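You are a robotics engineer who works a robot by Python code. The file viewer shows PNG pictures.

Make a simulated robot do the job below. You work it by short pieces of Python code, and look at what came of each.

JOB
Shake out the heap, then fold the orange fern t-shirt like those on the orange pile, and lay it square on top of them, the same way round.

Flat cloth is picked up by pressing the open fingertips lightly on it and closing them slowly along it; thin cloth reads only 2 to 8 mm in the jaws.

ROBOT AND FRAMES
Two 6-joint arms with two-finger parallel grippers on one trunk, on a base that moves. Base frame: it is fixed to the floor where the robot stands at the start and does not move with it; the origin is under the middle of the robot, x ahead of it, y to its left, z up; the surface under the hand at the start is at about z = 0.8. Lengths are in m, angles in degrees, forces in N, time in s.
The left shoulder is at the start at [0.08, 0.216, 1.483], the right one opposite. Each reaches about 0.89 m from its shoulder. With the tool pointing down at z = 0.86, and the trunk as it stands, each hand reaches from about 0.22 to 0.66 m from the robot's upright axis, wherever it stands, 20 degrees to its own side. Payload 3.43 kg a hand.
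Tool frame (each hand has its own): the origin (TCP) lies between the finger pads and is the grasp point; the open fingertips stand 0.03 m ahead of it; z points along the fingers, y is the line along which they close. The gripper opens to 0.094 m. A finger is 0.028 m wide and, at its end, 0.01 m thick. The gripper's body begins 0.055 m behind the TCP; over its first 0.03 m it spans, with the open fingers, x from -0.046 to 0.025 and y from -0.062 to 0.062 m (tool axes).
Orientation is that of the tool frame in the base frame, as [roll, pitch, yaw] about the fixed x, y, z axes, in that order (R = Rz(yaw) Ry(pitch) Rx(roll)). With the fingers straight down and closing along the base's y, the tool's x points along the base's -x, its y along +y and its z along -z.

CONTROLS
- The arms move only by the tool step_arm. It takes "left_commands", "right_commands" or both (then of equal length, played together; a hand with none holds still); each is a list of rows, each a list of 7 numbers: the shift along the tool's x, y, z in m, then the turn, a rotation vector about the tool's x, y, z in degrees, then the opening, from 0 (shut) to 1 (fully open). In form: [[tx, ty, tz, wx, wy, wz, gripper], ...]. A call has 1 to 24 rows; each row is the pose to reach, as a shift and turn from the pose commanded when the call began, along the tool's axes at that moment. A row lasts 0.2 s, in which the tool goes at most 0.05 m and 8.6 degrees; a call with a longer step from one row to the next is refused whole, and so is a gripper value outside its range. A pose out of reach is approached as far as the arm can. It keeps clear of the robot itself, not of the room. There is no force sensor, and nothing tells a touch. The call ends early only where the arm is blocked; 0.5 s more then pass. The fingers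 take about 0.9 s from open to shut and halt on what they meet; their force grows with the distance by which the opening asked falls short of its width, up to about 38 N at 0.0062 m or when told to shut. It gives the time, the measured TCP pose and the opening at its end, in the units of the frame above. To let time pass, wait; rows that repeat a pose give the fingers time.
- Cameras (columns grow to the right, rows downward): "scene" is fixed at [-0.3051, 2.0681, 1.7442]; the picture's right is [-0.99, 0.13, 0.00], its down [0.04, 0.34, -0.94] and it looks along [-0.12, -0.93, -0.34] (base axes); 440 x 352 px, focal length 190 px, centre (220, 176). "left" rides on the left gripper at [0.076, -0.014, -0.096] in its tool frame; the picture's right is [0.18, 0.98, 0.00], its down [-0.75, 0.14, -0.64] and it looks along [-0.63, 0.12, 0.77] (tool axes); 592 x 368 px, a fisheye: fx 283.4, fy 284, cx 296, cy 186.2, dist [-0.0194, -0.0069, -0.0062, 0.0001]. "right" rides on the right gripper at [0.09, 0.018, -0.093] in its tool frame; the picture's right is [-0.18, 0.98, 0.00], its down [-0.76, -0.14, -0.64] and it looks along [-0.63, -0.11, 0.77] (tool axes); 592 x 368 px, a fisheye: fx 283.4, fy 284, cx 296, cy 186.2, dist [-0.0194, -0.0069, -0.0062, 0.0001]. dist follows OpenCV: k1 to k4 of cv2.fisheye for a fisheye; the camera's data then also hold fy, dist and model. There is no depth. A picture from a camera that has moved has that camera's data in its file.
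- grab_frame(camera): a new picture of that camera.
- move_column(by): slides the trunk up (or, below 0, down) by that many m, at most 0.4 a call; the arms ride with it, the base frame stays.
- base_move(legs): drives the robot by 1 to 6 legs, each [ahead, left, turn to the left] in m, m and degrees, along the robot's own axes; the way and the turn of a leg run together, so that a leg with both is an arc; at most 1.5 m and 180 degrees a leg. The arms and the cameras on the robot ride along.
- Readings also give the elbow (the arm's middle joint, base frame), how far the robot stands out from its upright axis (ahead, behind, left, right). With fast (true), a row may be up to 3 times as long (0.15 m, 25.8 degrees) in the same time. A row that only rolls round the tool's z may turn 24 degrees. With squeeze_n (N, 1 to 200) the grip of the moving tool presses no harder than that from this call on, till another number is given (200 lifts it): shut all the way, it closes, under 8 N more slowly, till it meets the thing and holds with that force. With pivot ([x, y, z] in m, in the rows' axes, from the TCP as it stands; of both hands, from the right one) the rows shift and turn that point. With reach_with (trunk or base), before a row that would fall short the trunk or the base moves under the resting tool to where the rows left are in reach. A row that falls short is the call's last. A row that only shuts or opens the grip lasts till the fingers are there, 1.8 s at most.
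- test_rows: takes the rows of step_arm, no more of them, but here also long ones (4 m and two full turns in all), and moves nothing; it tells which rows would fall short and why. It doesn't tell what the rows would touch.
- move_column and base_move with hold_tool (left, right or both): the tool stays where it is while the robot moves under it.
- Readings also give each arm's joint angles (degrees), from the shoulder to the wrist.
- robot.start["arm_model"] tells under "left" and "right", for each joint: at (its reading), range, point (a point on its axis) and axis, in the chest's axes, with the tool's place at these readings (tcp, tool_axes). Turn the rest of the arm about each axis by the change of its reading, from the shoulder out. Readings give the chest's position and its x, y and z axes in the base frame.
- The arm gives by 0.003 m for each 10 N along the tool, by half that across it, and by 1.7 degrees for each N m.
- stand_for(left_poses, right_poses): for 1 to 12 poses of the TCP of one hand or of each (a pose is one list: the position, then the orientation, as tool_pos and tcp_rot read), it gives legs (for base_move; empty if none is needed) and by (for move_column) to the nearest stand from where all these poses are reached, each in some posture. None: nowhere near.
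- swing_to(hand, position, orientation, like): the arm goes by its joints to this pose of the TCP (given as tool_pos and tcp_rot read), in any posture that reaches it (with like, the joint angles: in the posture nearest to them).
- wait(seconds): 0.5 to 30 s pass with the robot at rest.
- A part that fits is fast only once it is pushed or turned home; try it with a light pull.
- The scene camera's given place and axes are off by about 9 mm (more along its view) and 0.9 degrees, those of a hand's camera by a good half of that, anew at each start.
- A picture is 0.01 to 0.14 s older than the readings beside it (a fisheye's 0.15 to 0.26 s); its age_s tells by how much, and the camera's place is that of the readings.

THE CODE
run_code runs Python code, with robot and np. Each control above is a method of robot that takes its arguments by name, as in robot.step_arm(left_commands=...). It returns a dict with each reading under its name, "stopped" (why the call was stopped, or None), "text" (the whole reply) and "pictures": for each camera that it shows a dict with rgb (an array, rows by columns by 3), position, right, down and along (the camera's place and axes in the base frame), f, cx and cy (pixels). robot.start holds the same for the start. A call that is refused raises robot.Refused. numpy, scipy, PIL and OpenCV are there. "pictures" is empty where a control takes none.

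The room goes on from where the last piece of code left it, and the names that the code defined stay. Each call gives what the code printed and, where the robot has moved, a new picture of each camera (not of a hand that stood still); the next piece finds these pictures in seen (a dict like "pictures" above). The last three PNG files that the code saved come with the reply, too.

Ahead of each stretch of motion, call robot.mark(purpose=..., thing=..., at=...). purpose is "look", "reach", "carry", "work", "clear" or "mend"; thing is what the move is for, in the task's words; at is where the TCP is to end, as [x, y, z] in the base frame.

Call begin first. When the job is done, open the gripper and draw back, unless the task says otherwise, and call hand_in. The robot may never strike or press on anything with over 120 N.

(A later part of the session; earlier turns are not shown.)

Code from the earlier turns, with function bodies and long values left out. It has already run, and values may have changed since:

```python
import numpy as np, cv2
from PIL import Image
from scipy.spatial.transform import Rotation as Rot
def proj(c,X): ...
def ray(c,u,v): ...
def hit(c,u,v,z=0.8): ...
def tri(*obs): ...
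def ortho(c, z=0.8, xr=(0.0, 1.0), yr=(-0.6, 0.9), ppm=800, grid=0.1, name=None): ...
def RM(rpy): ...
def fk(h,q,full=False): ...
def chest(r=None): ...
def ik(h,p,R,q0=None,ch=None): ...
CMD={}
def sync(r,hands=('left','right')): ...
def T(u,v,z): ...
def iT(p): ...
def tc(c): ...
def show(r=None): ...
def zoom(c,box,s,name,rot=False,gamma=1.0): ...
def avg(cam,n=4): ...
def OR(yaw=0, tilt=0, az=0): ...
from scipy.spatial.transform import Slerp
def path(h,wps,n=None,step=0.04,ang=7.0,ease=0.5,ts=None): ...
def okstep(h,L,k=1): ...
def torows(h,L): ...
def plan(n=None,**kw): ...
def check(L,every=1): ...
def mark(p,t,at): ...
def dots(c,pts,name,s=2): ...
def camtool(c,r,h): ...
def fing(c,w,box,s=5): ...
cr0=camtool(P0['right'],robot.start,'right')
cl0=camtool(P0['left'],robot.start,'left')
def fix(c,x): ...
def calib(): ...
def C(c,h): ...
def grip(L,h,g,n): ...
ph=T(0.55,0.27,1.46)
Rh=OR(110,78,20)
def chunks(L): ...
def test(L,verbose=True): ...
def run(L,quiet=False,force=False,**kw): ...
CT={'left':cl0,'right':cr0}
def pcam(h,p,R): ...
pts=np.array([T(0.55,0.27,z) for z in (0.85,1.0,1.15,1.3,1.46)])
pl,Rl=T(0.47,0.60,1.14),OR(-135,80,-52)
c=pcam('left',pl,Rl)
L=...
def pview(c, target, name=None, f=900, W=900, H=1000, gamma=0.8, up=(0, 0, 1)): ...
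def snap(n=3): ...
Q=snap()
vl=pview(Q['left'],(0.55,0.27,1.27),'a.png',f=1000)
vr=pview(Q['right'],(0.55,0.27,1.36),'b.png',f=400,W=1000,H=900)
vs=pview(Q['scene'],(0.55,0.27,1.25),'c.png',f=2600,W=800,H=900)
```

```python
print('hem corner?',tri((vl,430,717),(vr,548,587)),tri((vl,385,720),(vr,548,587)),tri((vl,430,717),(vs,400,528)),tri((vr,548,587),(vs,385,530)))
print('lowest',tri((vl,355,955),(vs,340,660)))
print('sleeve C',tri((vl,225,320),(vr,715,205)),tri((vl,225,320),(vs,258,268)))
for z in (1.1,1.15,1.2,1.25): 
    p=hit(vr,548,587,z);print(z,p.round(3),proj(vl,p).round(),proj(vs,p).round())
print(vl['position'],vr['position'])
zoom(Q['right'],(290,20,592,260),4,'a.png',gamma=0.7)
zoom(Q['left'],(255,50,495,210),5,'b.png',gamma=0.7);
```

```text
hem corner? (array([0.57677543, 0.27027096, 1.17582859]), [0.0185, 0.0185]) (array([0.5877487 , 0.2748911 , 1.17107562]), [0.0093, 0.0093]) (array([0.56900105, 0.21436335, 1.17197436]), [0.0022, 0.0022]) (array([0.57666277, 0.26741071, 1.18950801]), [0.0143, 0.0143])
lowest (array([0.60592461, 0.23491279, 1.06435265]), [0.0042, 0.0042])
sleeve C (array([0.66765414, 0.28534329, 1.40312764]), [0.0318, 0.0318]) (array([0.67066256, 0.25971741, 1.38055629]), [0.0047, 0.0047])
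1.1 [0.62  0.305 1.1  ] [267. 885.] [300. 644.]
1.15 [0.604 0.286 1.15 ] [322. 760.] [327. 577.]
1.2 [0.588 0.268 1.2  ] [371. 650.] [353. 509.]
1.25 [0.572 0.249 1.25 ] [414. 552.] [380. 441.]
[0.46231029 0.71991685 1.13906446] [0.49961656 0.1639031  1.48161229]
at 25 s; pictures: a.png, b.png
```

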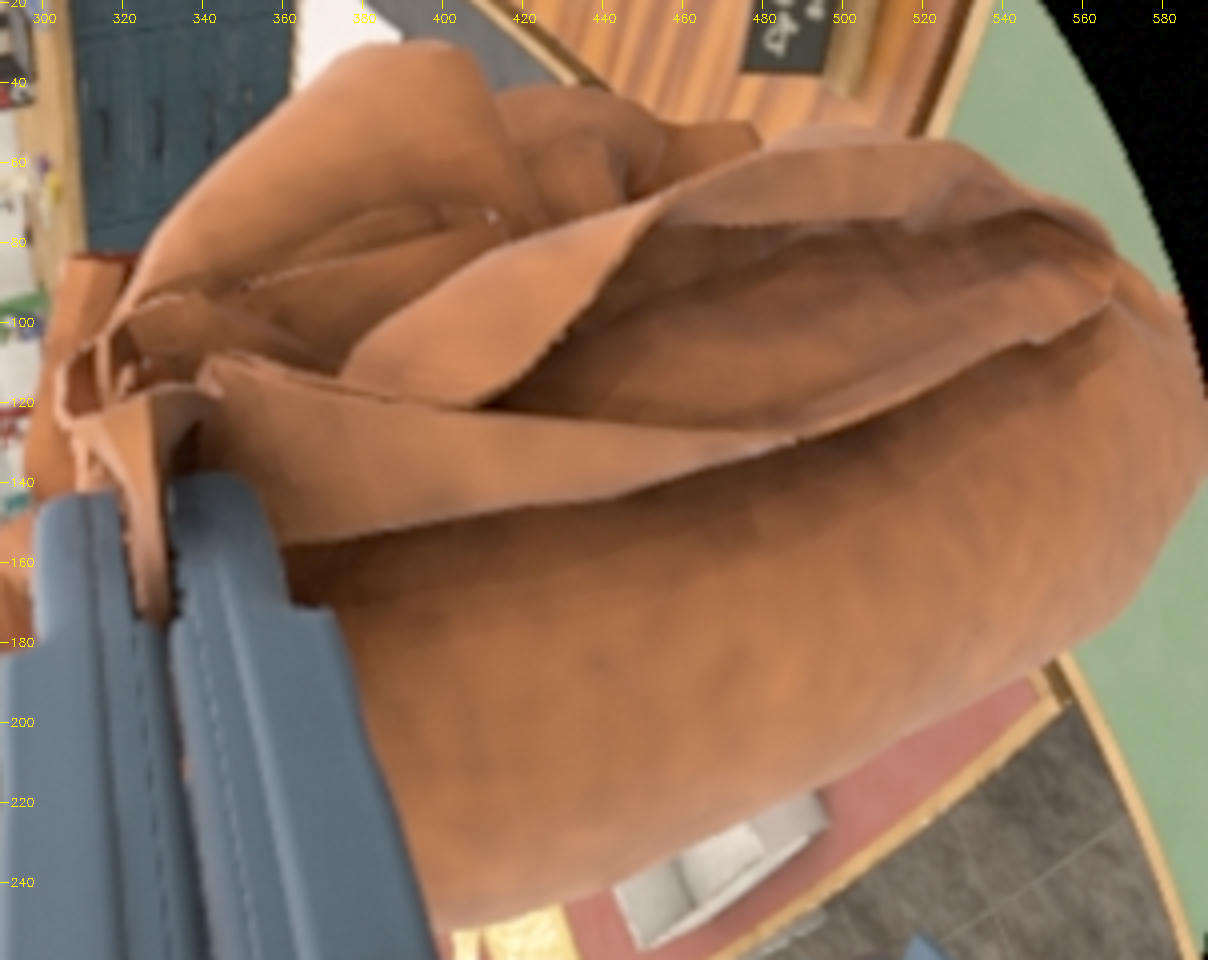

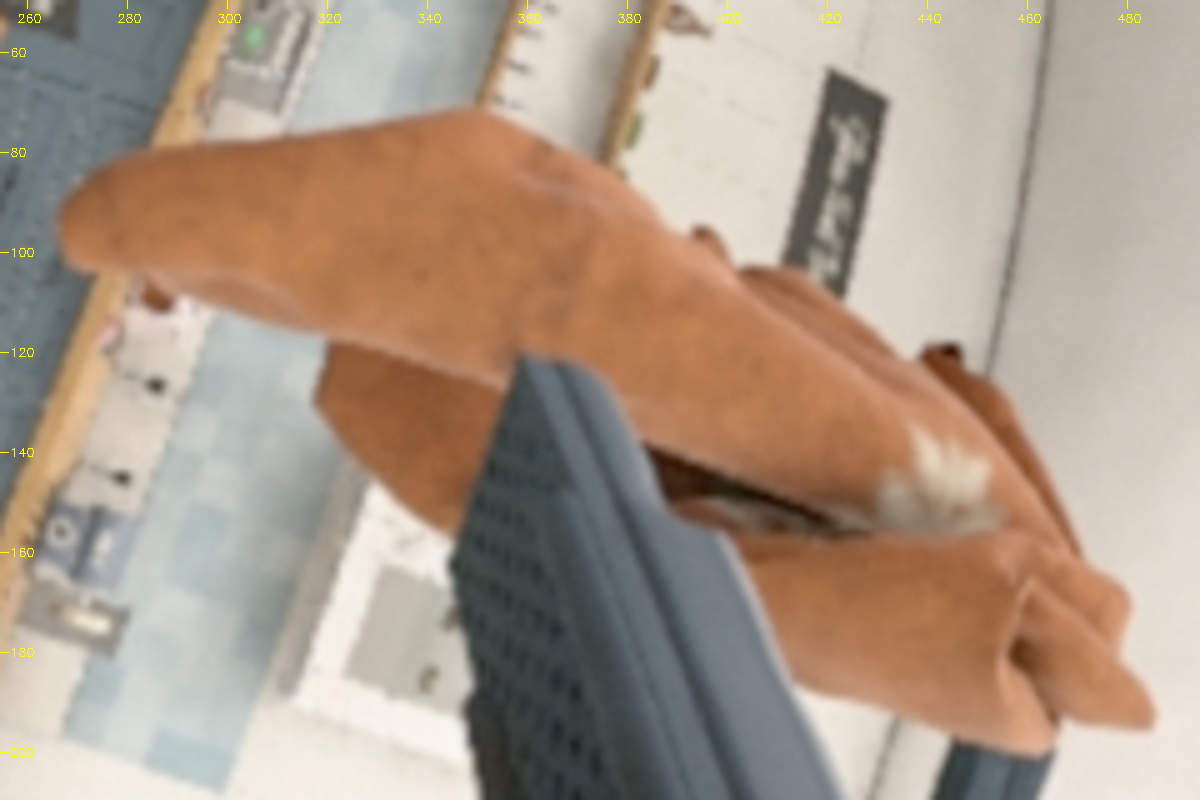

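```python
p,R=CMD['right'];dn=(p+np.array([0,0,-0.13]),OR(110,62,20),0);up=(p,R,0)
L={'right':[dn,dn,up,up,dn,dn,up,up,dn,dn,up,up]}
mark('work','shake out the heap',p)
r=run(L,fast=True)
Q=snap()
vl=pview(Q['left'],(0.55,0.27,1.2),'a.png',f=800)
vr=pview(Q['right'],(0.55,0.27,1.36),'b.png',f=400,W=1000,H=700)
vs=pview(Q['scene'],(0.55,0.27,1.2),'c.png',f=2400,W=800,H=900)
```

```text
right err mm [-0.6  1.  -0.3] deg 0.1
t 28.5 stopped None base [-0.0404, 0.2752, 8.5] chest z 1.4824
left T [0.4689 0.5997 1.1407] rot [100.0, 6.9, 47.7] w 0.066 q [44.7, 3.5, 0.0, 102.7, 82.2, -99.2, -158.0]
right T [0.5494 0.271  1.4597] rot [-102.1, 0.0, -61.6] w 0.0046 q [-26.2, 32.3, 0.0, 138.3, -6.2, -92.7, -89.0]
at 31 s; pictures: scene, a.png, b.png, c.png
```

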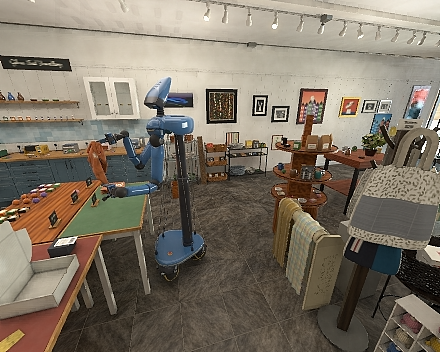

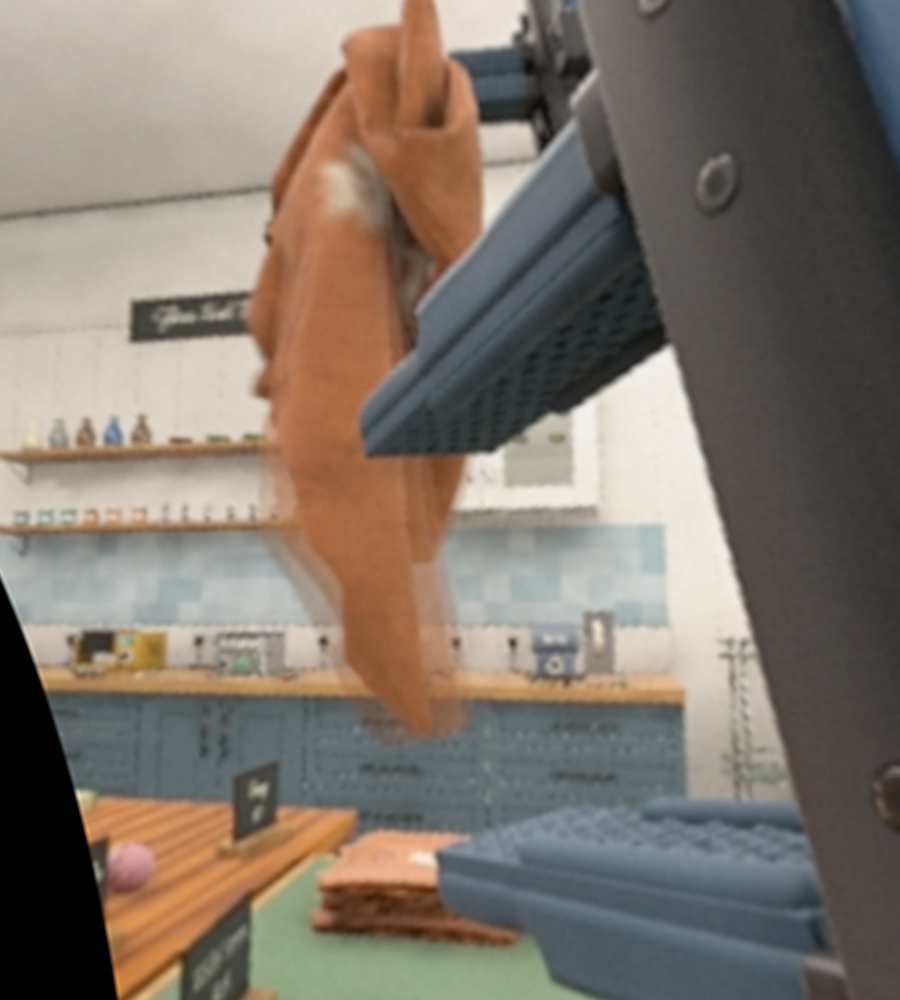

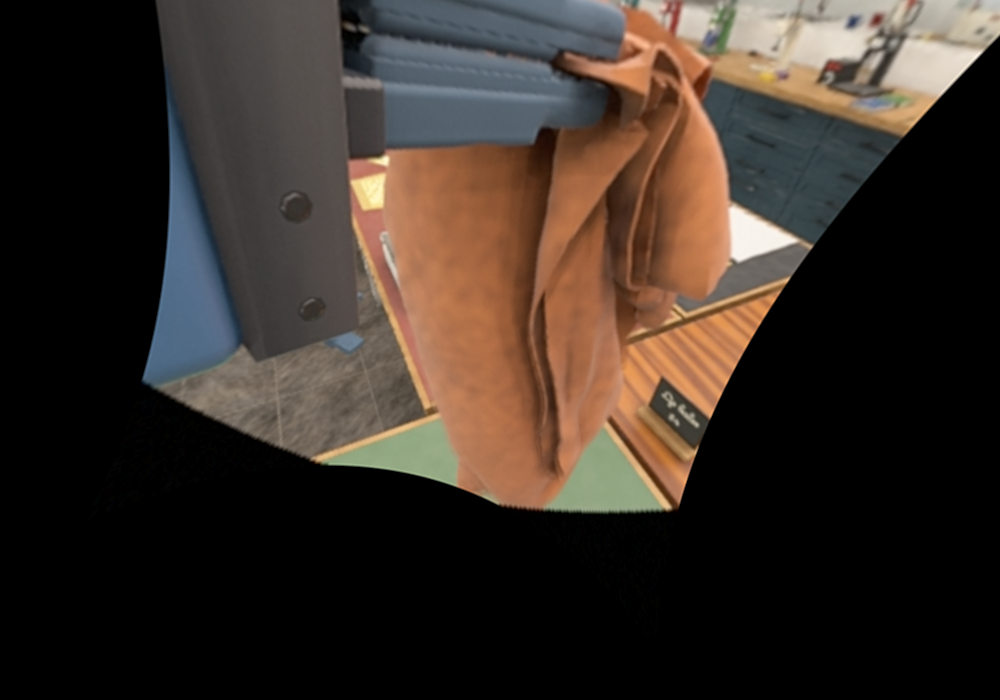

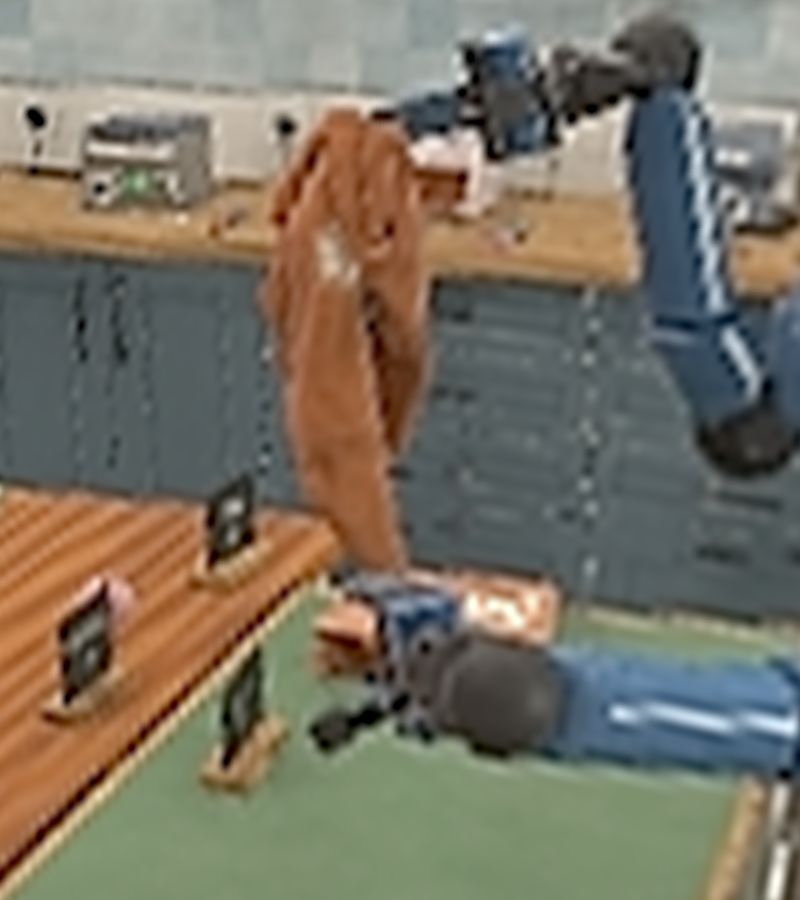

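```python
ph2=T(0.63,0.27,1.47)
for az in (-10,-25):
    Rh2=OR(90+az,78,az)
    for pl,Rl in ((T(0.49,0.42,1.15),OR(-35,75,-35)),(T(0.50,0.42,1.14),OR(-125,85,-35)),(T(0.50,0.44,1.14),OR(-40,70,-40))):
        c=pcam('left',pl,Rl);print(az,iT(c['position']),proj(c,np.array([T(0.65,0.25,z) for z in (1.05,1.18,1.3,1.45)])).round().tolist())
        L=plan(right=[(ph2,Rh2,0)],left=[(pl,Rl,0.6)]);check(L);test(L)
```

```text
-10 [0.3899 0.4728 1.1012] [[261.0, 17.0], [245.0, 122.0], [235.0, 207.0], [230.0, 283.0]]
left rows 15 worst 0 maxjump 9.0 end [  8.8 -14.9   0.  126.1  53.7 -56.3 -51.1] elbow rng 103.5 126.1 wrist -97.7 -56.3
right rows 15 worst 0 maxjump 3.2 end [-34.3  41.5   0.  115.1 -43.5 -85.1 -73.8] elbow rng 115.1 137.5 wrist -92.1 -85.1
every row is in reach
-10 [0.4645 0.5379 1.1342] [[231.0, 89.0], [336.0, 110.0], [424.0, 133.0], [502.0, 160.0]]
left rows 6 worst 0 maxjump 11.1 end [   9.4  -15.4    0.   118.2   70.9  -47.7 -157.6] elbow rng 105.6 118.2 wrist -94.5 -47.7
right rows 6 worst 0 maxjump 7.7 end [-34.3  41.5   0.  115.1 -43.5 -85.1 -73.8] elbow rng 115.1 136.2 wrist -91.4 -85.1
every row is in reach
-10 [0.4019 0.5037 1.1012] [[257.0, 43.0], [241.0, 144.0], [232.0, 227.0], [227.0, 303.0]]
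left rows 15 worst 0 maxjump 8.8 end [ 14.1  -9.6   0.  122.8  55.2 -68.3 -53.4] elbow rng 103.4 122.8 wrist -97.8 -68.3
right rows 15 worst 0 maxjump 3.2 end [-34.3  41.5   0.  115.1 -43.5 -85.1 -73.8] elbow rng 115.1 137.5 wrist -92.1 -85.1
every row is in reach
-25 [0.3899 0.4728 1.1012] [[261.0, 17.0], [245.0, 122.0], [235.0, 207.0], [230.0, 283.0]]
left rows 15 worst 0 maxjump 9.0 end [  8.8 -14.9   0.  126.1  53.7 -56.3 -51.1] elbow rng 103.5 126.1 wrist -97.7 -56.3
right rows 15 worst 0 maxjump 4.7 end [-38.3  45.2   0.  105.7 -61.1 -88.2 -64.2] elbow rng 105.7 137.5 wrist -92.1 -87.3
every row is in reach
-25 [0.4645 0.5379 1.1342] [[231.0, 89.0], [336.0, 110.0], [424.0, 133.0], [502.0, 160.0]]
left rows 8 worst 0 maxjump 8.3 end [   9.4  -15.4    0.   118.2   70.9  -47.7 -157.6] elbow rng 104.6 118.2 wrist -96.0 -47.7
right rows 8 worst 0 maxjump 8.8 end [-38.3  45.2   0.  105.7 -61.1 -88.2 -64.2] elbow rng 105.7 136.6 wrist -91.7 -87.3
every row is in reach
-25 [0.4019 0.5037 1.1012] [[257.0, 43.0], [241.0, 144.0], [232.0, 227.0], [227.0, 303.0]]
left rows 15 worst 0 maxjump 8.8 end [ 14.1  -9.6   0.  122.8  55.2 -68.3 -53.4] elbow rng 103.4 122.8 wrist -97.8 -68.3
right rows 15 worst 0 maxjump 4.7 end [-38.3  45.2   0.  105.7 -61.1 -88.2 -64.2] elbow rng 105.7 137.5 wrist -92.1 -87.3
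every row is in reach
at 31 s; pictures: scene
```

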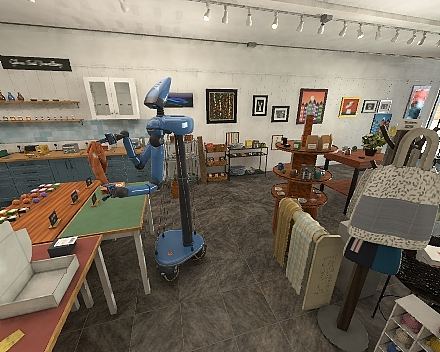

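```python
Rh2=OR(65,78,-25);pl,Rl=T(0.50,0.44,1.14),OR(-42,70,-42)
mark('reach','other hem corner of the t-shirt',T(0.6,0.28,1.19))
r=run(plan(right=[(ph2,Rh2,0)],left=[(pl,Rl,0.6)]))
robot.wait(seconds=2)
Q=snap(2)
vl=pview(Q['left'],(0.63,0.27,1.22),'a.png',f=750)
vr=pview(Q['right'],(0.63,0.27,1.37),'b.png',f=400,W=1000,H=700)
vs=pview(Q['scene'],(0.63,0.27,1.25),'c.png',f=2600,W=800,H=900)
```

```text
left err mm [-0.8  0.4  0.4] deg 0.3
right err mm [-0.4  0.   0.2] deg 0.3
t 35.1 stopped None base [-0.0404, 0.2751, 8.5] chest z 1.4824
left T [0.4992 0.4404 1.1404] rot [179.3, 70.2, 145.7] w 0.057 q [15.0, -8.9, 0.0, 122.2, 57.0, -70.4, -55.2]
right T [0.6296 0.27   1.4702] rot [-101.7, 0.0, -106.6] w 0.0046 q [-38.3, 45.0, 0.0, 106.0, -61.2, -88.0, -64.2]
at 37 s; pictures: scene, right, left, a.png, b.png, c.png
```

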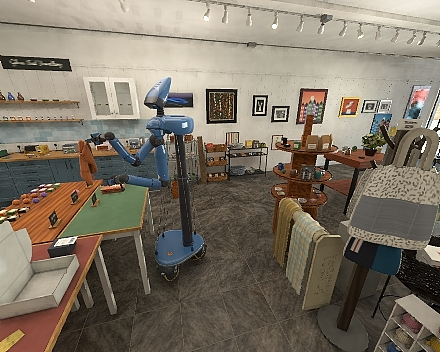

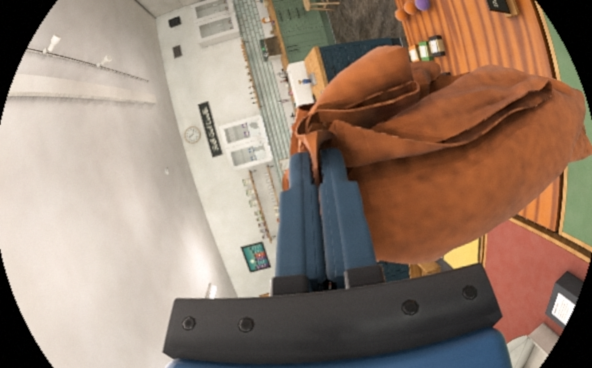

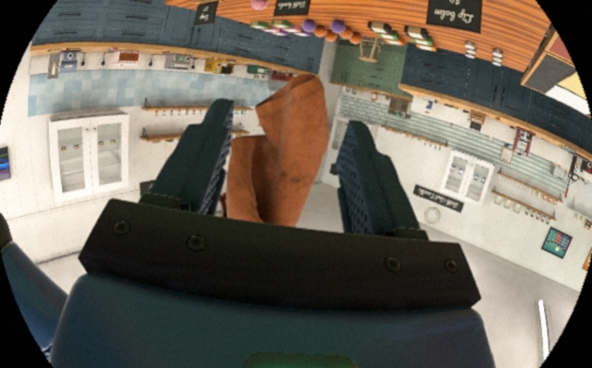

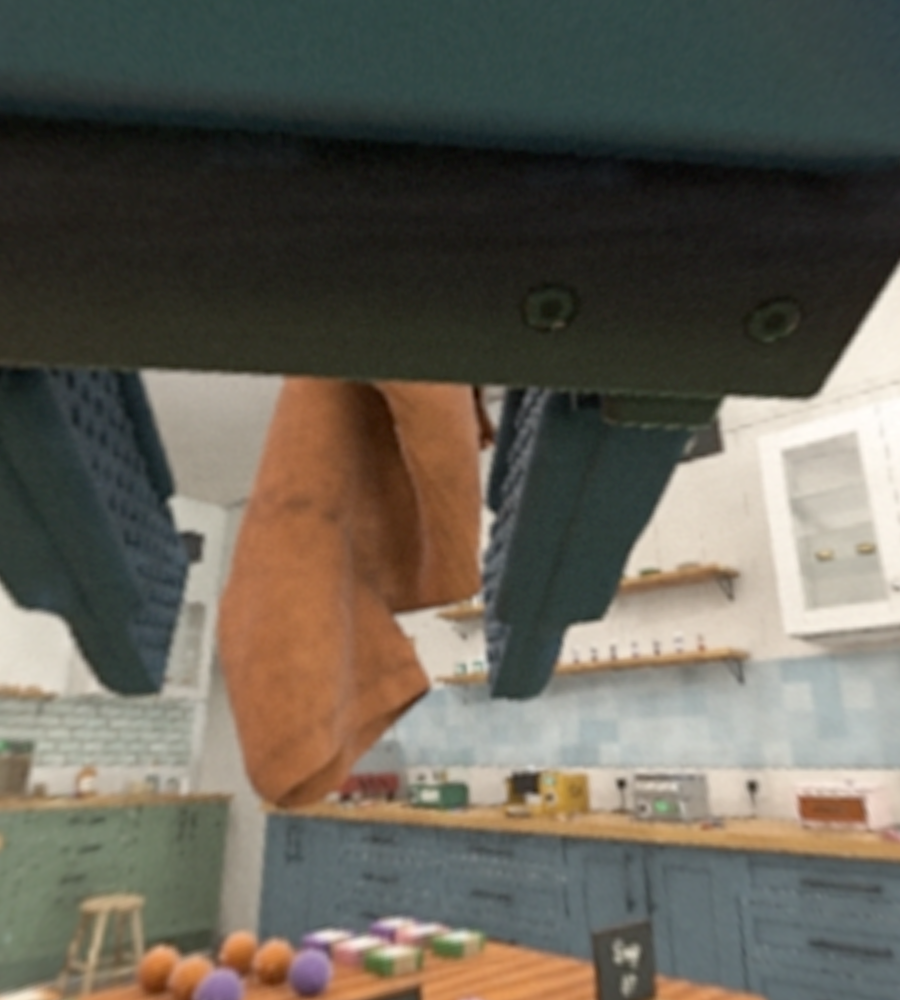

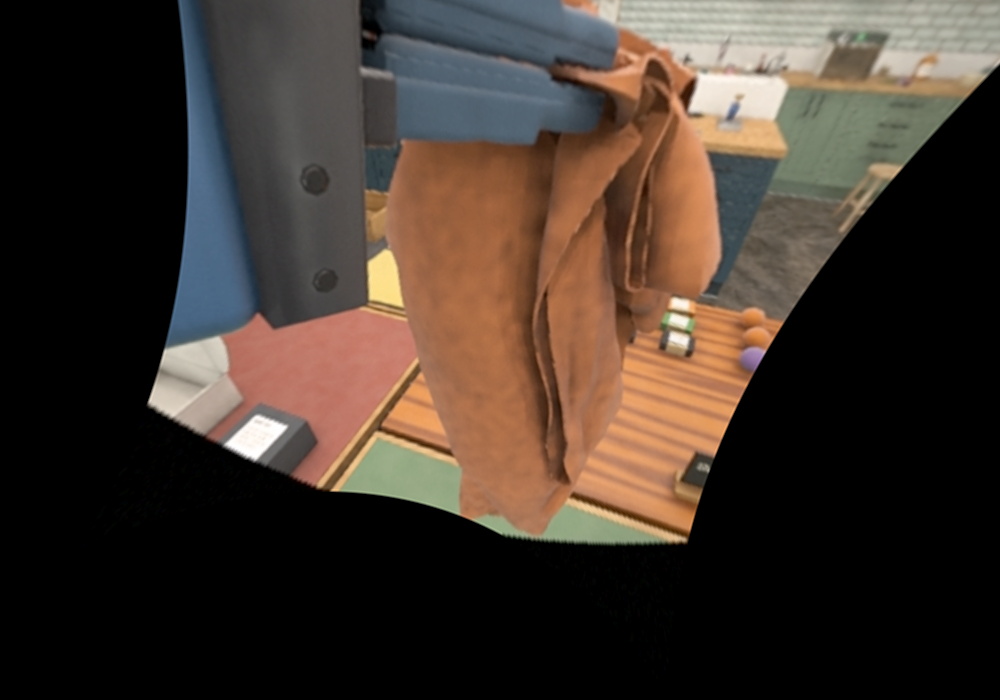

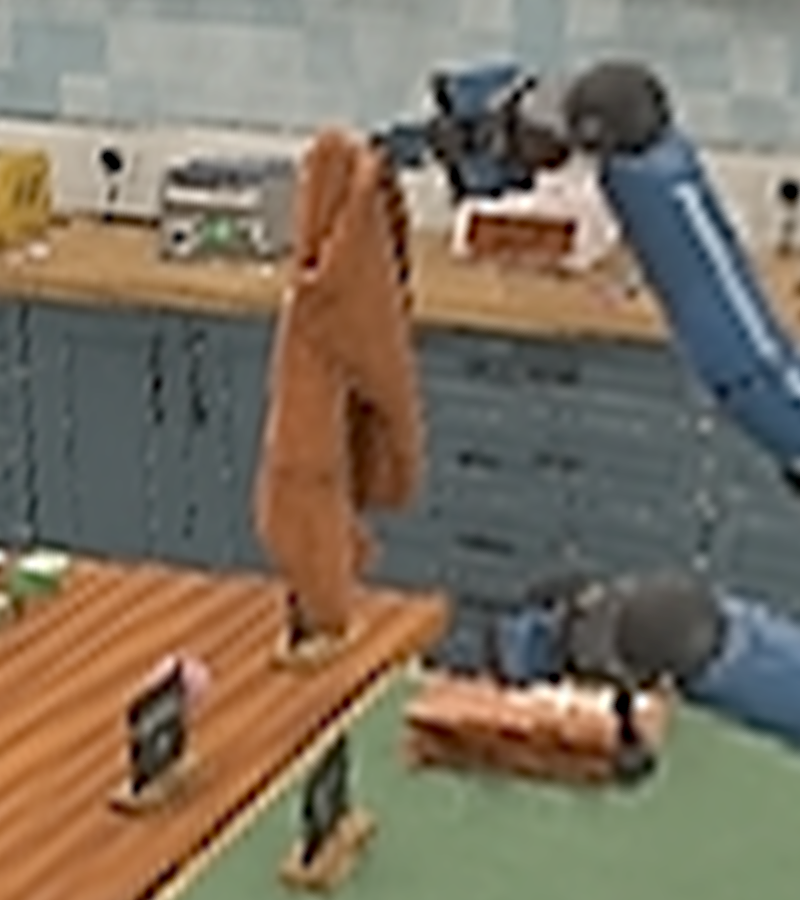

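```python
print(vl['position'],vr['position'])
for nm,uv in (('H2',(568,483)),('low',(540,533)),('sl',(463,513))):
  for z in (1.1,1.13,1.16,1.19,1.22,1.25): 
    p=hit(vr,*uv,z);print(nm,z,p.round(3),proj(vl,p).round(),proj(vs,p).round())
print(tri((vl,480,592),(vs,415,497)),tri((vl,428,688),(vs,378,555)),tri((vl,420,606),(vs,385,505)))
pview(Q['left'],(0.64,0.25,1.19),'a.png',f=1700,gamma=0.7)
zoom(Q['right'],(440,40,592,220),6,'b.png',gamma=0.7);
```

```text
[0.40802534 0.51123197 1.10635474] [0.5109167  0.22601048 1.4863987 ]
H2 1.1 [0.737 0.234 1.1  ] [349. 773.] [289. 609.]
H2 1.13 [0.72  0.233 1.13 ] [373. 713.] [309. 575.]
H2 1.16 [0.702 0.232 1.16 ] [398. 653.] [330. 541.]
H2 1.19 [0.685 0.232 1.19 ] [423. 593.] [351. 507.]
H2 1.22 [0.667 0.231 1.22 ] [448. 533.] [372. 472.]
H2 1.25 [0.649 0.231 1.25 ] [473. 472.] [393. 436.]
low 1.1 [0.677 0.247 1.1  ] [410. 774.] [353. 621.]
low 1.13 [0.664 0.245 1.13 ] [432. 707.] [369. 586.]
low 1.16 [0.651 0.244 1.16 ] [454. 642.] [385. 551.]
low 1.19 [0.638 0.242 1.19 ] [476. 577.] [401. 515.]
low 1.22 [0.626 0.24  1.22 ] [498. 513.] [418. 479.]
low 1.25 [0.613 0.239 1.25 ] [519. 450.] [434. 442.]
sl 1.1 [0.67  0.324 1.1  ] [284. 777.] [328. 652.]
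sl 1.13 [0.657 0.316 1.13 ] [323. 698.] [346. 614.]
sl 1.16 [0.645 0.309 1.16 ] [360. 623.] [365. 575.]
sl 1.19 [0.633 0.301 1.19 ] [396. 551.] [383. 536.]
sl 1.22 [0.62  0.293 1.22 ] [430. 482.] [402. 497.]
sl 1.25 [0.608 0.286 1.25 ] [462. 416.] [421. 457.]
(array([0.64227998, 0.22258492, 1.1926076 ]), [0.0102, 0.0102]) (array([0.66560435, 0.23806207, 1.14629976]), [0.0091, 0.0091]) (array([0.6608725 , 0.24460219, 1.18732445]), [0.0129, 0.0129])
at 37 s; pictures: a.png, b.png
```

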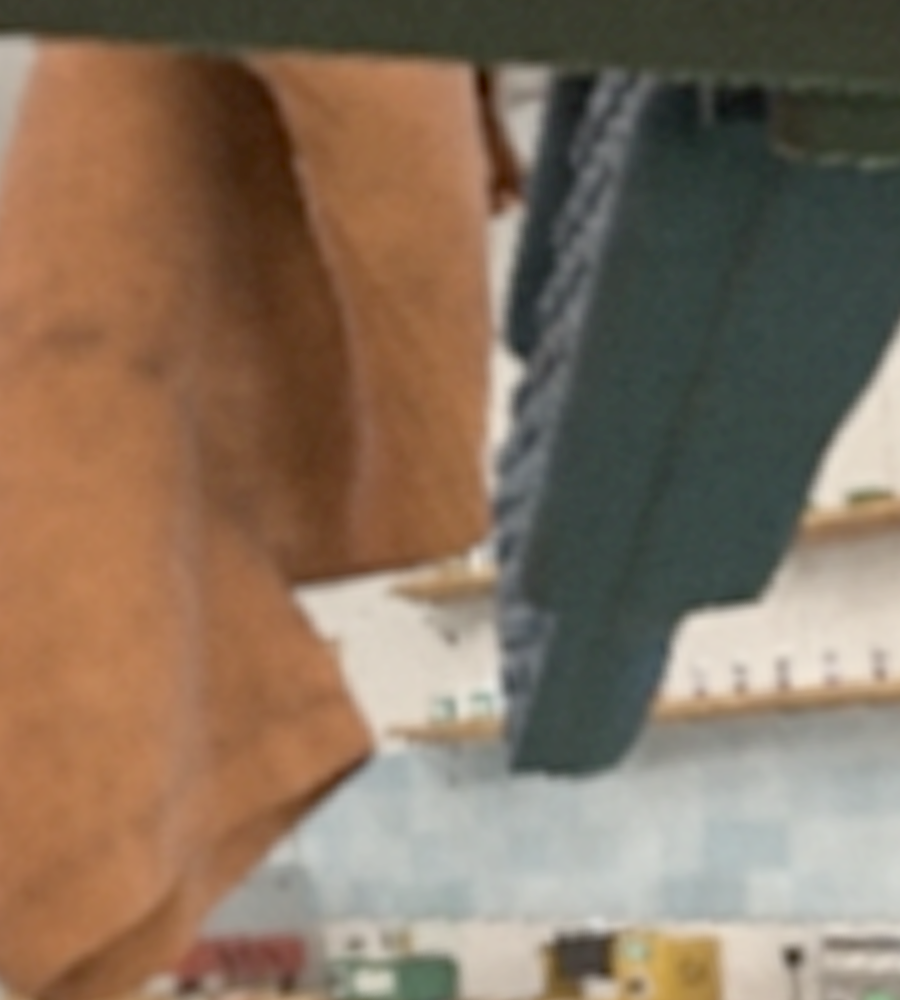

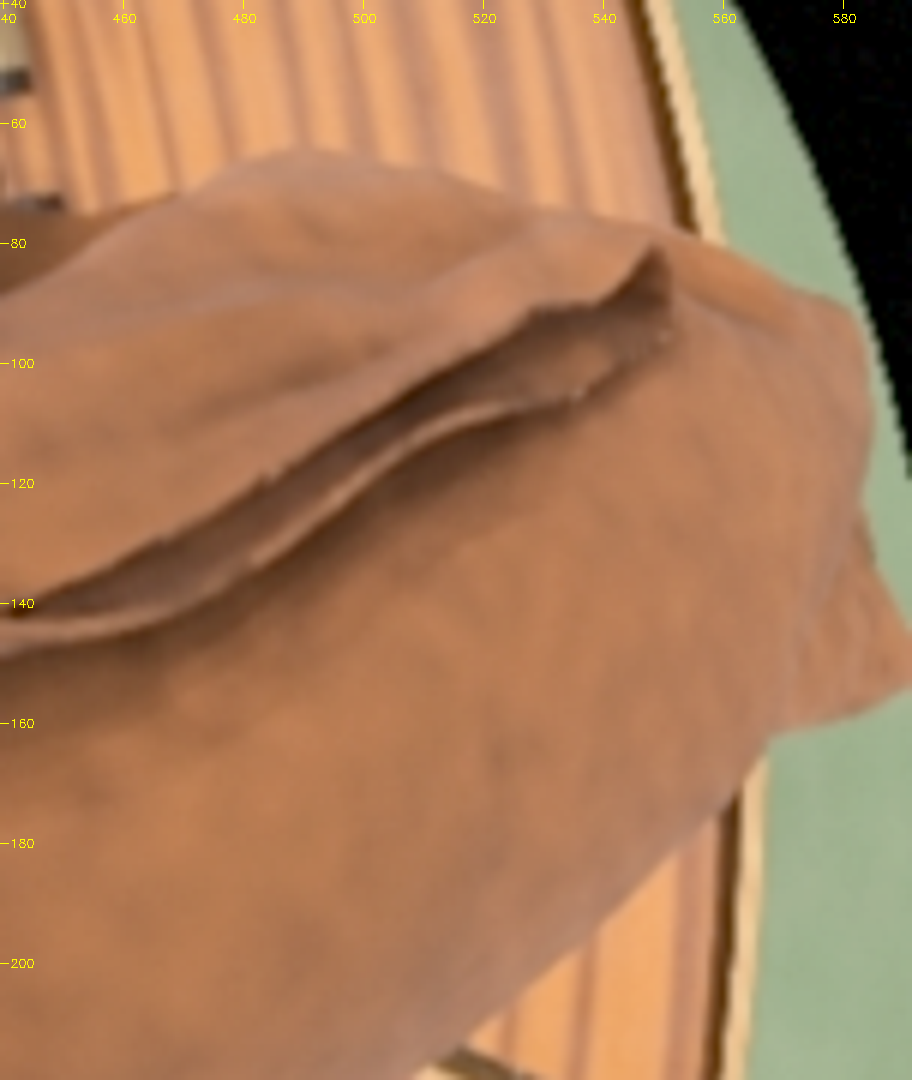

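```python
print(tri((vl,492,447),(vr,568,483)))
Rh3=OR(42,78,-48);ph3=T(0.64,0.33,1.47)
Rl=OR(-22,76,-22);H2=T(0.632,0.29,1.265);pl=H2-Rl[:,2]*0.115
L=plan(right=[(ph3,Rh3,0)],left=[(pl,Rl,0.5)],step=0.025,ang=4);check(L)
mark('reach','other hem corner of the t-shirt',H2)
r=run(L)
robot.wait(seconds=2)
Q=snap(2)
vl=pview(Q['left'],(0.64,0.29,1.25),'a.png',f=900,gamma=0.7)
vr=pview(Q['right'],(0.64,0.31,1.33),'b.png',f=600,W=1000,H=800)
vs=pview(Q['scene'],(0.64,0.3,1.25),'c.png',f=2600,W=800,H=900)
```

```text
(array([0.64004451, 0.22900383, 1.26323039]), [0.002, 0.002])
left rows 9 worst 0 maxjump 8.3 end [-18.6   1.8   0.  138.6   3.9 -64.4  -2.5] elbow rng 124.0 138.6 wrist -68.4 -60.3
right rows 9 worst 0 maxjump 4.9 end [-44.2  59.7   0.   71.5 -82.4 -99.6 -40.3] elbow rng 71.5 103.8 wrist -99.6 -88.7
left hand would fall short: row 8, 9 (row 8: the arm would meet the other arm; short by 0.021 m and 2.0 degrees; another posture of the arm reaches the last pose; with reach_with the robot looks for a place from which the rows are in reach)
right hand would fall short: row 8, 9 (row 8: the arm would meet the other arm; short by 0.005 m and 2.0 degrees; another posture of the arm reaches the last pose; with reach_with the robot looks for a place from which the rows are in reach)
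Traceback (most recent call last):
  File "code27", line 7, in <module>
    r=run(L)
  File "code18", line 12, in run
    if not force and not test(L,False): raise RuntimeError('not in reach')
                                        ^^^^^^^^^^^^^^^^^^^^^^^^^^^^^^^^^^
RuntimeError: not in reach
at 37 s; pictures: scene
```

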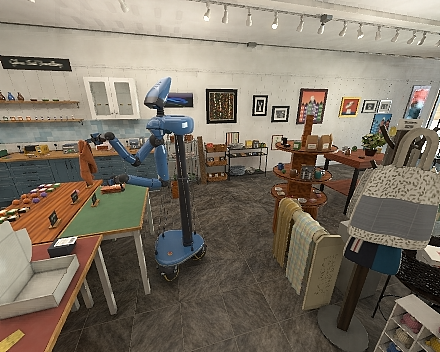

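```python
best=None
for az,ph3,laz,lt in ((-42,T(0.64,0.31,1.52),-22,92),(-42,T(0.64,0.31,1.52),-28,100),(-35,T(0.64,0.30,1.52),-22,100)):
    Rh3=OR(90+az,78,az);rel=Rot.from_euler('z',az+25,degrees=True).apply(T(0.64,0.229,1.263)-ph2);H2=ph3+rel
    Rl=OR(laz,lt,laz);pl=H2-Rl[:,2]*0.115
    L=plan(right=[(ph3,Rh3,0)],left=[(pl,Rl,0.5)],step=0.025,ang=4);check(L);print(iT(H2),iT(pl))
    L2={'right':L['right']+[L['right'][-1]],'left':L['left']+[(H2,Rl,0.5)]}
    if test(L2) and best is None: best=(L,H2,Rl)
```

```text
left rows 10 worst 0 maxjump 9.0 end [-22.3  -2.6   0.  134.1  -0.3 -39.5   0.2] elbow rng 123.6 134.3 wrist -67.7 -39.5
right rows 10 worst 0 maxjump 3.1 end [-42.7  60.6   0.   81.  -78.5 -96.2 -51.5] elbow rng 81.0 104.5 wrist -96.2 -88.6
[0.6376 0.2679 1.313 ] [0.531  0.3109 1.309 ]
left hand would fall short: row 10, 11 (row 10: the arm would meet the other arm; short by 0.004 m and 1.0 degrees; another posture of the arm reaches the last pose; with reach_with the robot looks for a place from which the rows are in reach)
left rows 10 worst 0 maxjump 5.9 end [-15.8  -5.3   0.  127.7  29.6 -25.1 -25.1] elbow rng 123.0 128.5 wrist -67.6 -25.1
right rows 10 worst 0 maxjump 3.1 end [-42.7  60.6   0.   81.  -78.5 -96.2 -51.5] elbow rng 81.0 104.5 wrist -96.2 -88.6
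[0.6376 0.2679 1.313 ] [0.5376 0.321  1.293 ]
every row is in reach
left rows 11 worst 0 maxjump 10.3 end [-23.7  -4.5   0.  126.9  -4.1 -22.5   3.5] elbow rng 123.1 128.9 wrist -67.4 -22.5
right rows 11 worst 0 maxjump 1.9 end [-41.5  57.2   0.   89.6 -72.3 -92.9 -57.8] elbow rng 89.6 105.0 wrist -92.9 -88.5
[0.6427 0.2579 1.313 ] [0.5377 0.3003 1.293 ]
every row is in reach
at 37 s; pictures: scene
```

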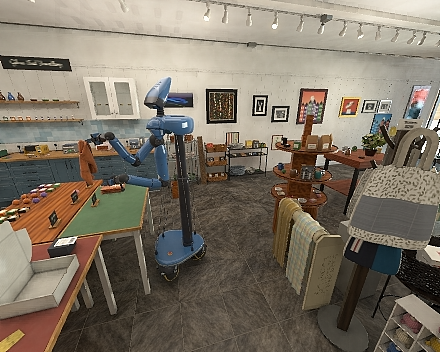

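```python
L,H2,Rl=best
mark('reach','other hem corner of the t-shirt',H2)
r=run(L)
robot.wait(seconds=2)
Q=snap(2)
vl=pview(Q['left'],(0.64,0.27,1.28),'a.png',f=900,gamma=0.7)
vr=pview(Q['right'],(0.64,0.29,1.38),'b.png',f=600,W=1000,H=800)
vs=pview(Q['scene'],(0.64,0.3,1.3),'c.png',f=2600,W=800,H=900)
print(proj(vl,iT(H2)),proj(vr,iT(H2)))
```

```text
left err mm [-1.  -0.2  1. ] deg 0.1
right err mm [-0.7 -0.4  0.3] deg 0.2
t 40.2 stopped None base [-0.0404, 0.2751, 8.5] chest z 1.4824
left T [0.5366 0.3208 1.294 ] rot [-0.2, 80.0, -19.7] w 0.047 q [-16.0, -5.4, 0.0, 128.1, 28.8, -25.2, -24.3]
right T [0.6393 0.3096 1.5203] rot [-102.2, 0.1, -123.5] w 0.0046 q [-42.7, 60.6, 0.0, 81.4, -78.4, -96.4, -51.7]
[461.76414084 372.91272412] [552.44450385 502.93579914]
at 42 s; pictures: scene, right, left, a.png, b.png, c.png
```

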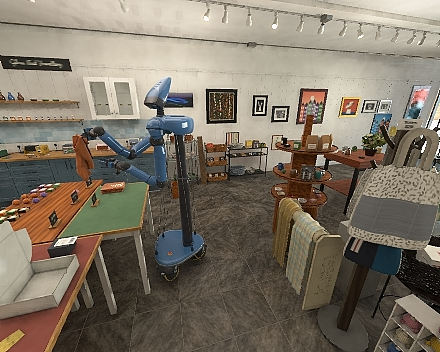

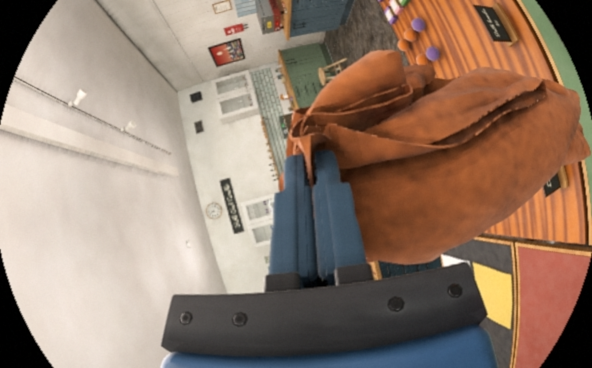

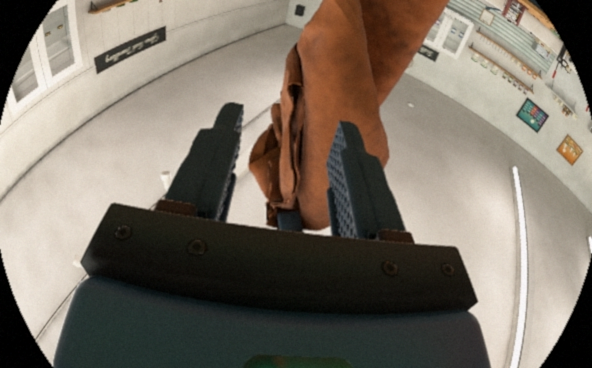

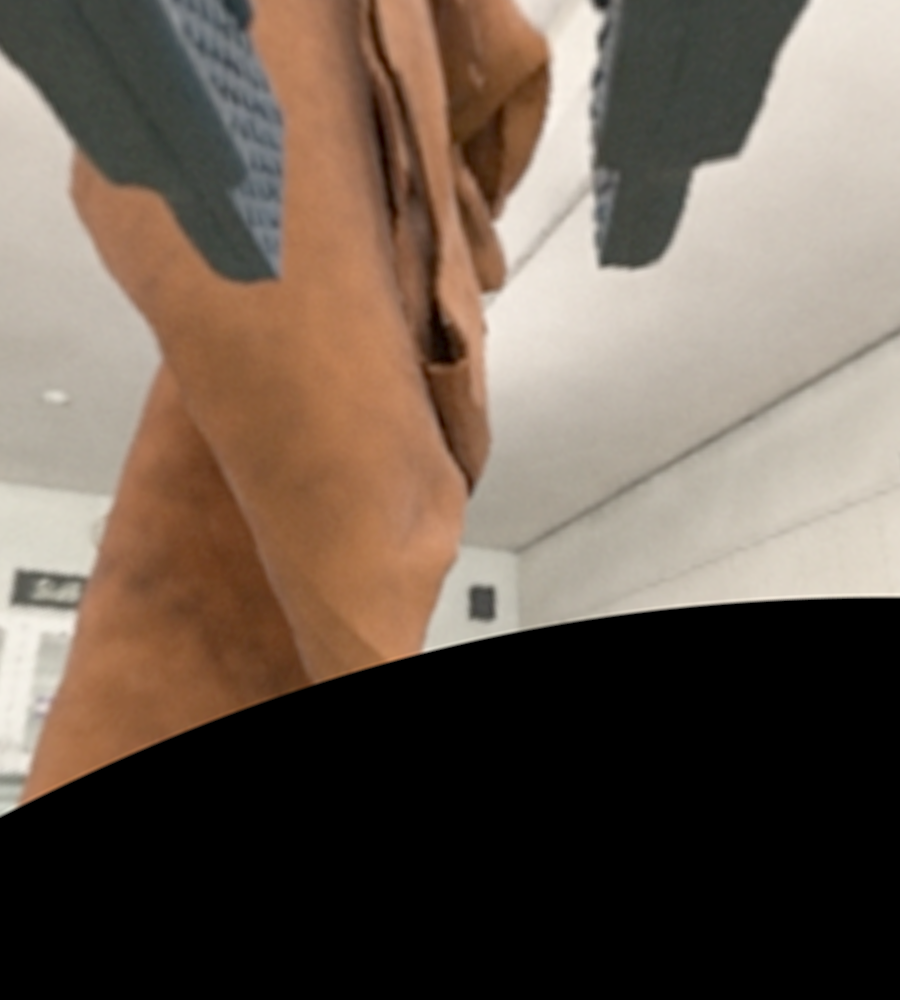

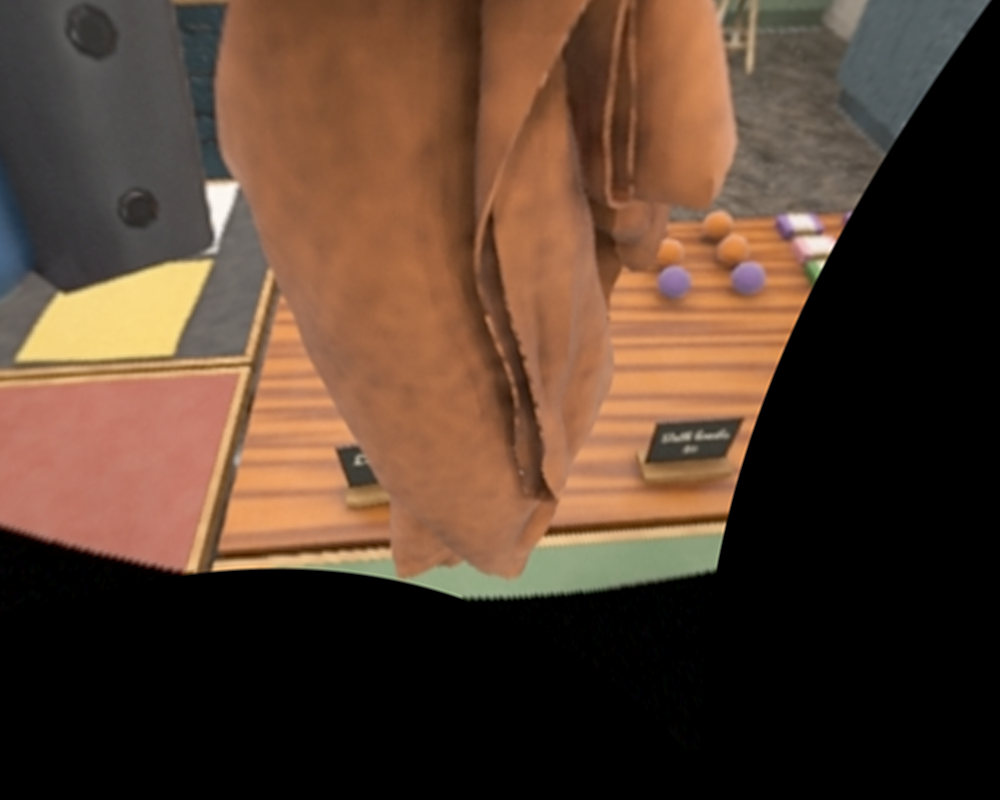

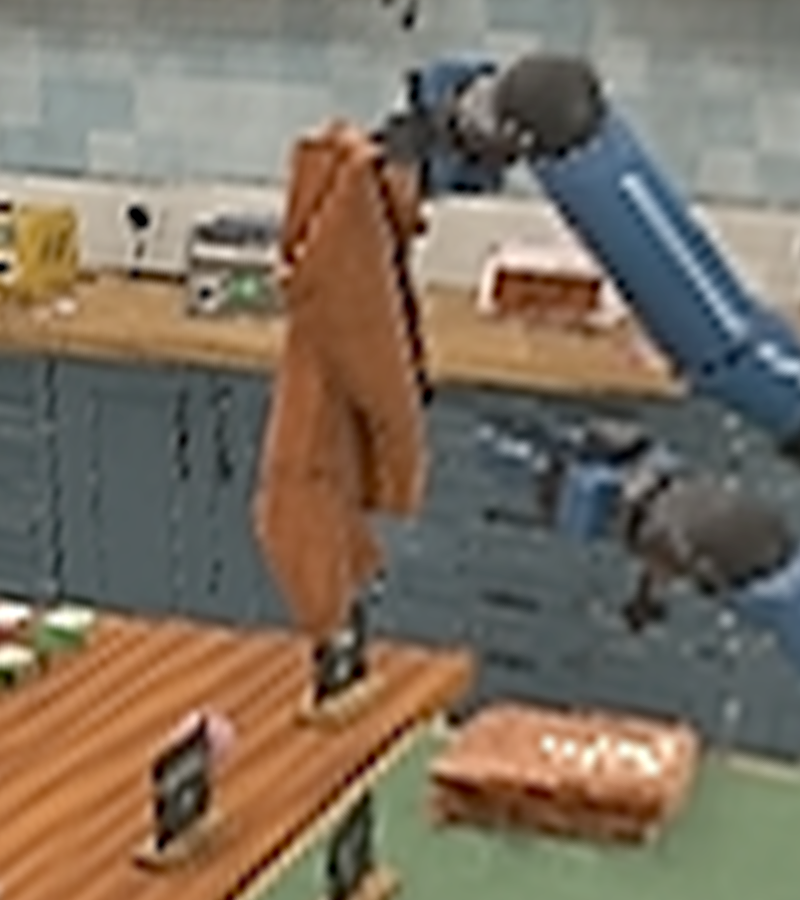

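```python
for nm,a,b in (('H2 left',(426,366),(524,494)),('H2 right',(467,364),(555,500)),('knee',(456,550),(535,545)),('up',(368,40),(478,255))):
    print(nm,tri((vl,*a),(vr,*b)))
print(vl['position'],vr['position'])
print(tri((vl,467,364),(vs,428,402)))
zoom(Q['left'],(230,0,400,240),4,'a.png',gamma=0.6);
```

```text
H2 left (array([0.64130664, 0.27787861, 1.31479231]), [0.0018, 0.0018])
H2 right (array([0.63729568, 0.26683005, 1.31560176]), [0.0002, 0.0002])
knee (array([0.64043212, 0.27076781, 1.26794286]), [0.0023, 0.0023])
up (array([0.65453264, 0.29271854, 1.42833616]), [0.0024, 0.0024])
[0.45945883 0.35167327 1.20554114] [0.50879152 0.30249609 1.53498875]
(array([0.63678735, 0.26170666, 1.3236907 ]), [0.0078, 0.0078])
at 42 s; pictures: a.png
```

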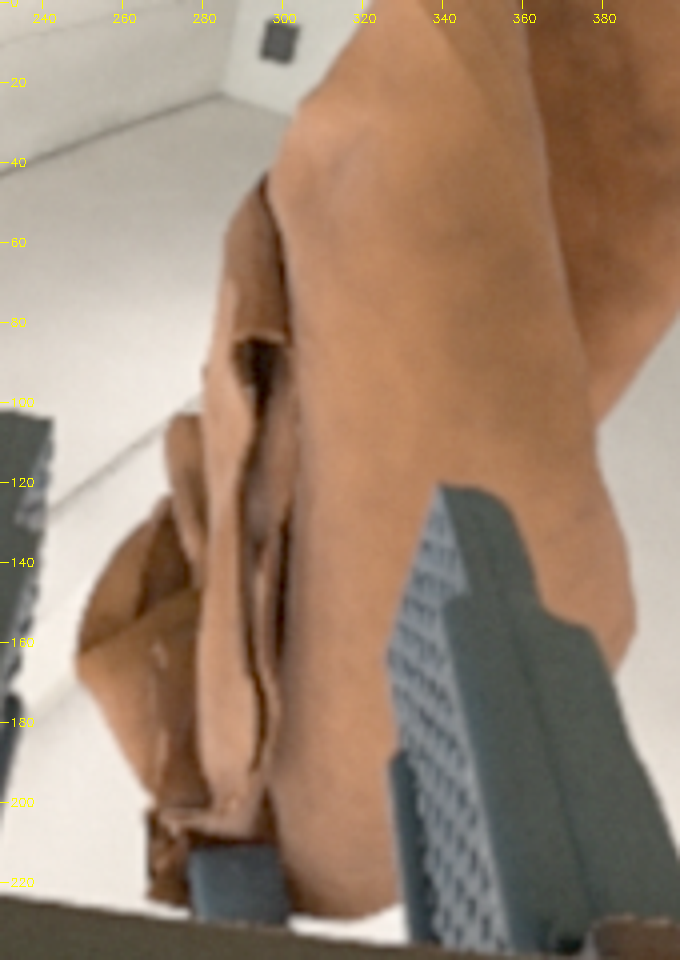

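```python
Rl=OR(-27,100,-27);edge=T(0.642,0.279,1.331);y=Rl[:,1];zt=Rl[:,2]
p1=edge+y*(0.003-0.0235)-zt*0.04
p2=edge+y*(0.000-0.0235)+zt*0.002
L=plan(left=[(p1,Rl,0.5),(p2,Rl,0.5)],step=0.016);check(L)
r=run(L)
Q=snap(2)
zoom(Q['left'],(180,0,420,240),4,'a.png',gamma=0.6)
vr=pview(Q['right'],(0.64,0.29,1.36),'b.png',f=900,W=1000,H=800,gamma=0.7)
```

```text
left rows 9 worst 0 maxjump 3.1 end [-21.4  13.8   0.  112.1  12.8 -26.4 -10.5] elbow rng 112.1 127.1 wrist -27.5 -25.6
left err mm [-1.4 -0.5  0.5] deg 0.2
t 44.6 stopped None base [-0.0404, 0.2751, 8.5] chest z 1.4824
left T [0.6317 0.2567 1.3318] rot [-0.4, 79.9, -18.9] w 0.047 q [-21.7, 13.7, 0.0, 112.4, 12.0, -26.4, -9.7]
right T [0.6395 0.3094 1.5203] rot [-102.2, 0.1, -123.5] w 0.0046 q [-42.7, 60.6, 0.0, 81.4, -78.4, -96.4, -51.7]
at 45 s; pictures: scene, left, a.png, b.png
```

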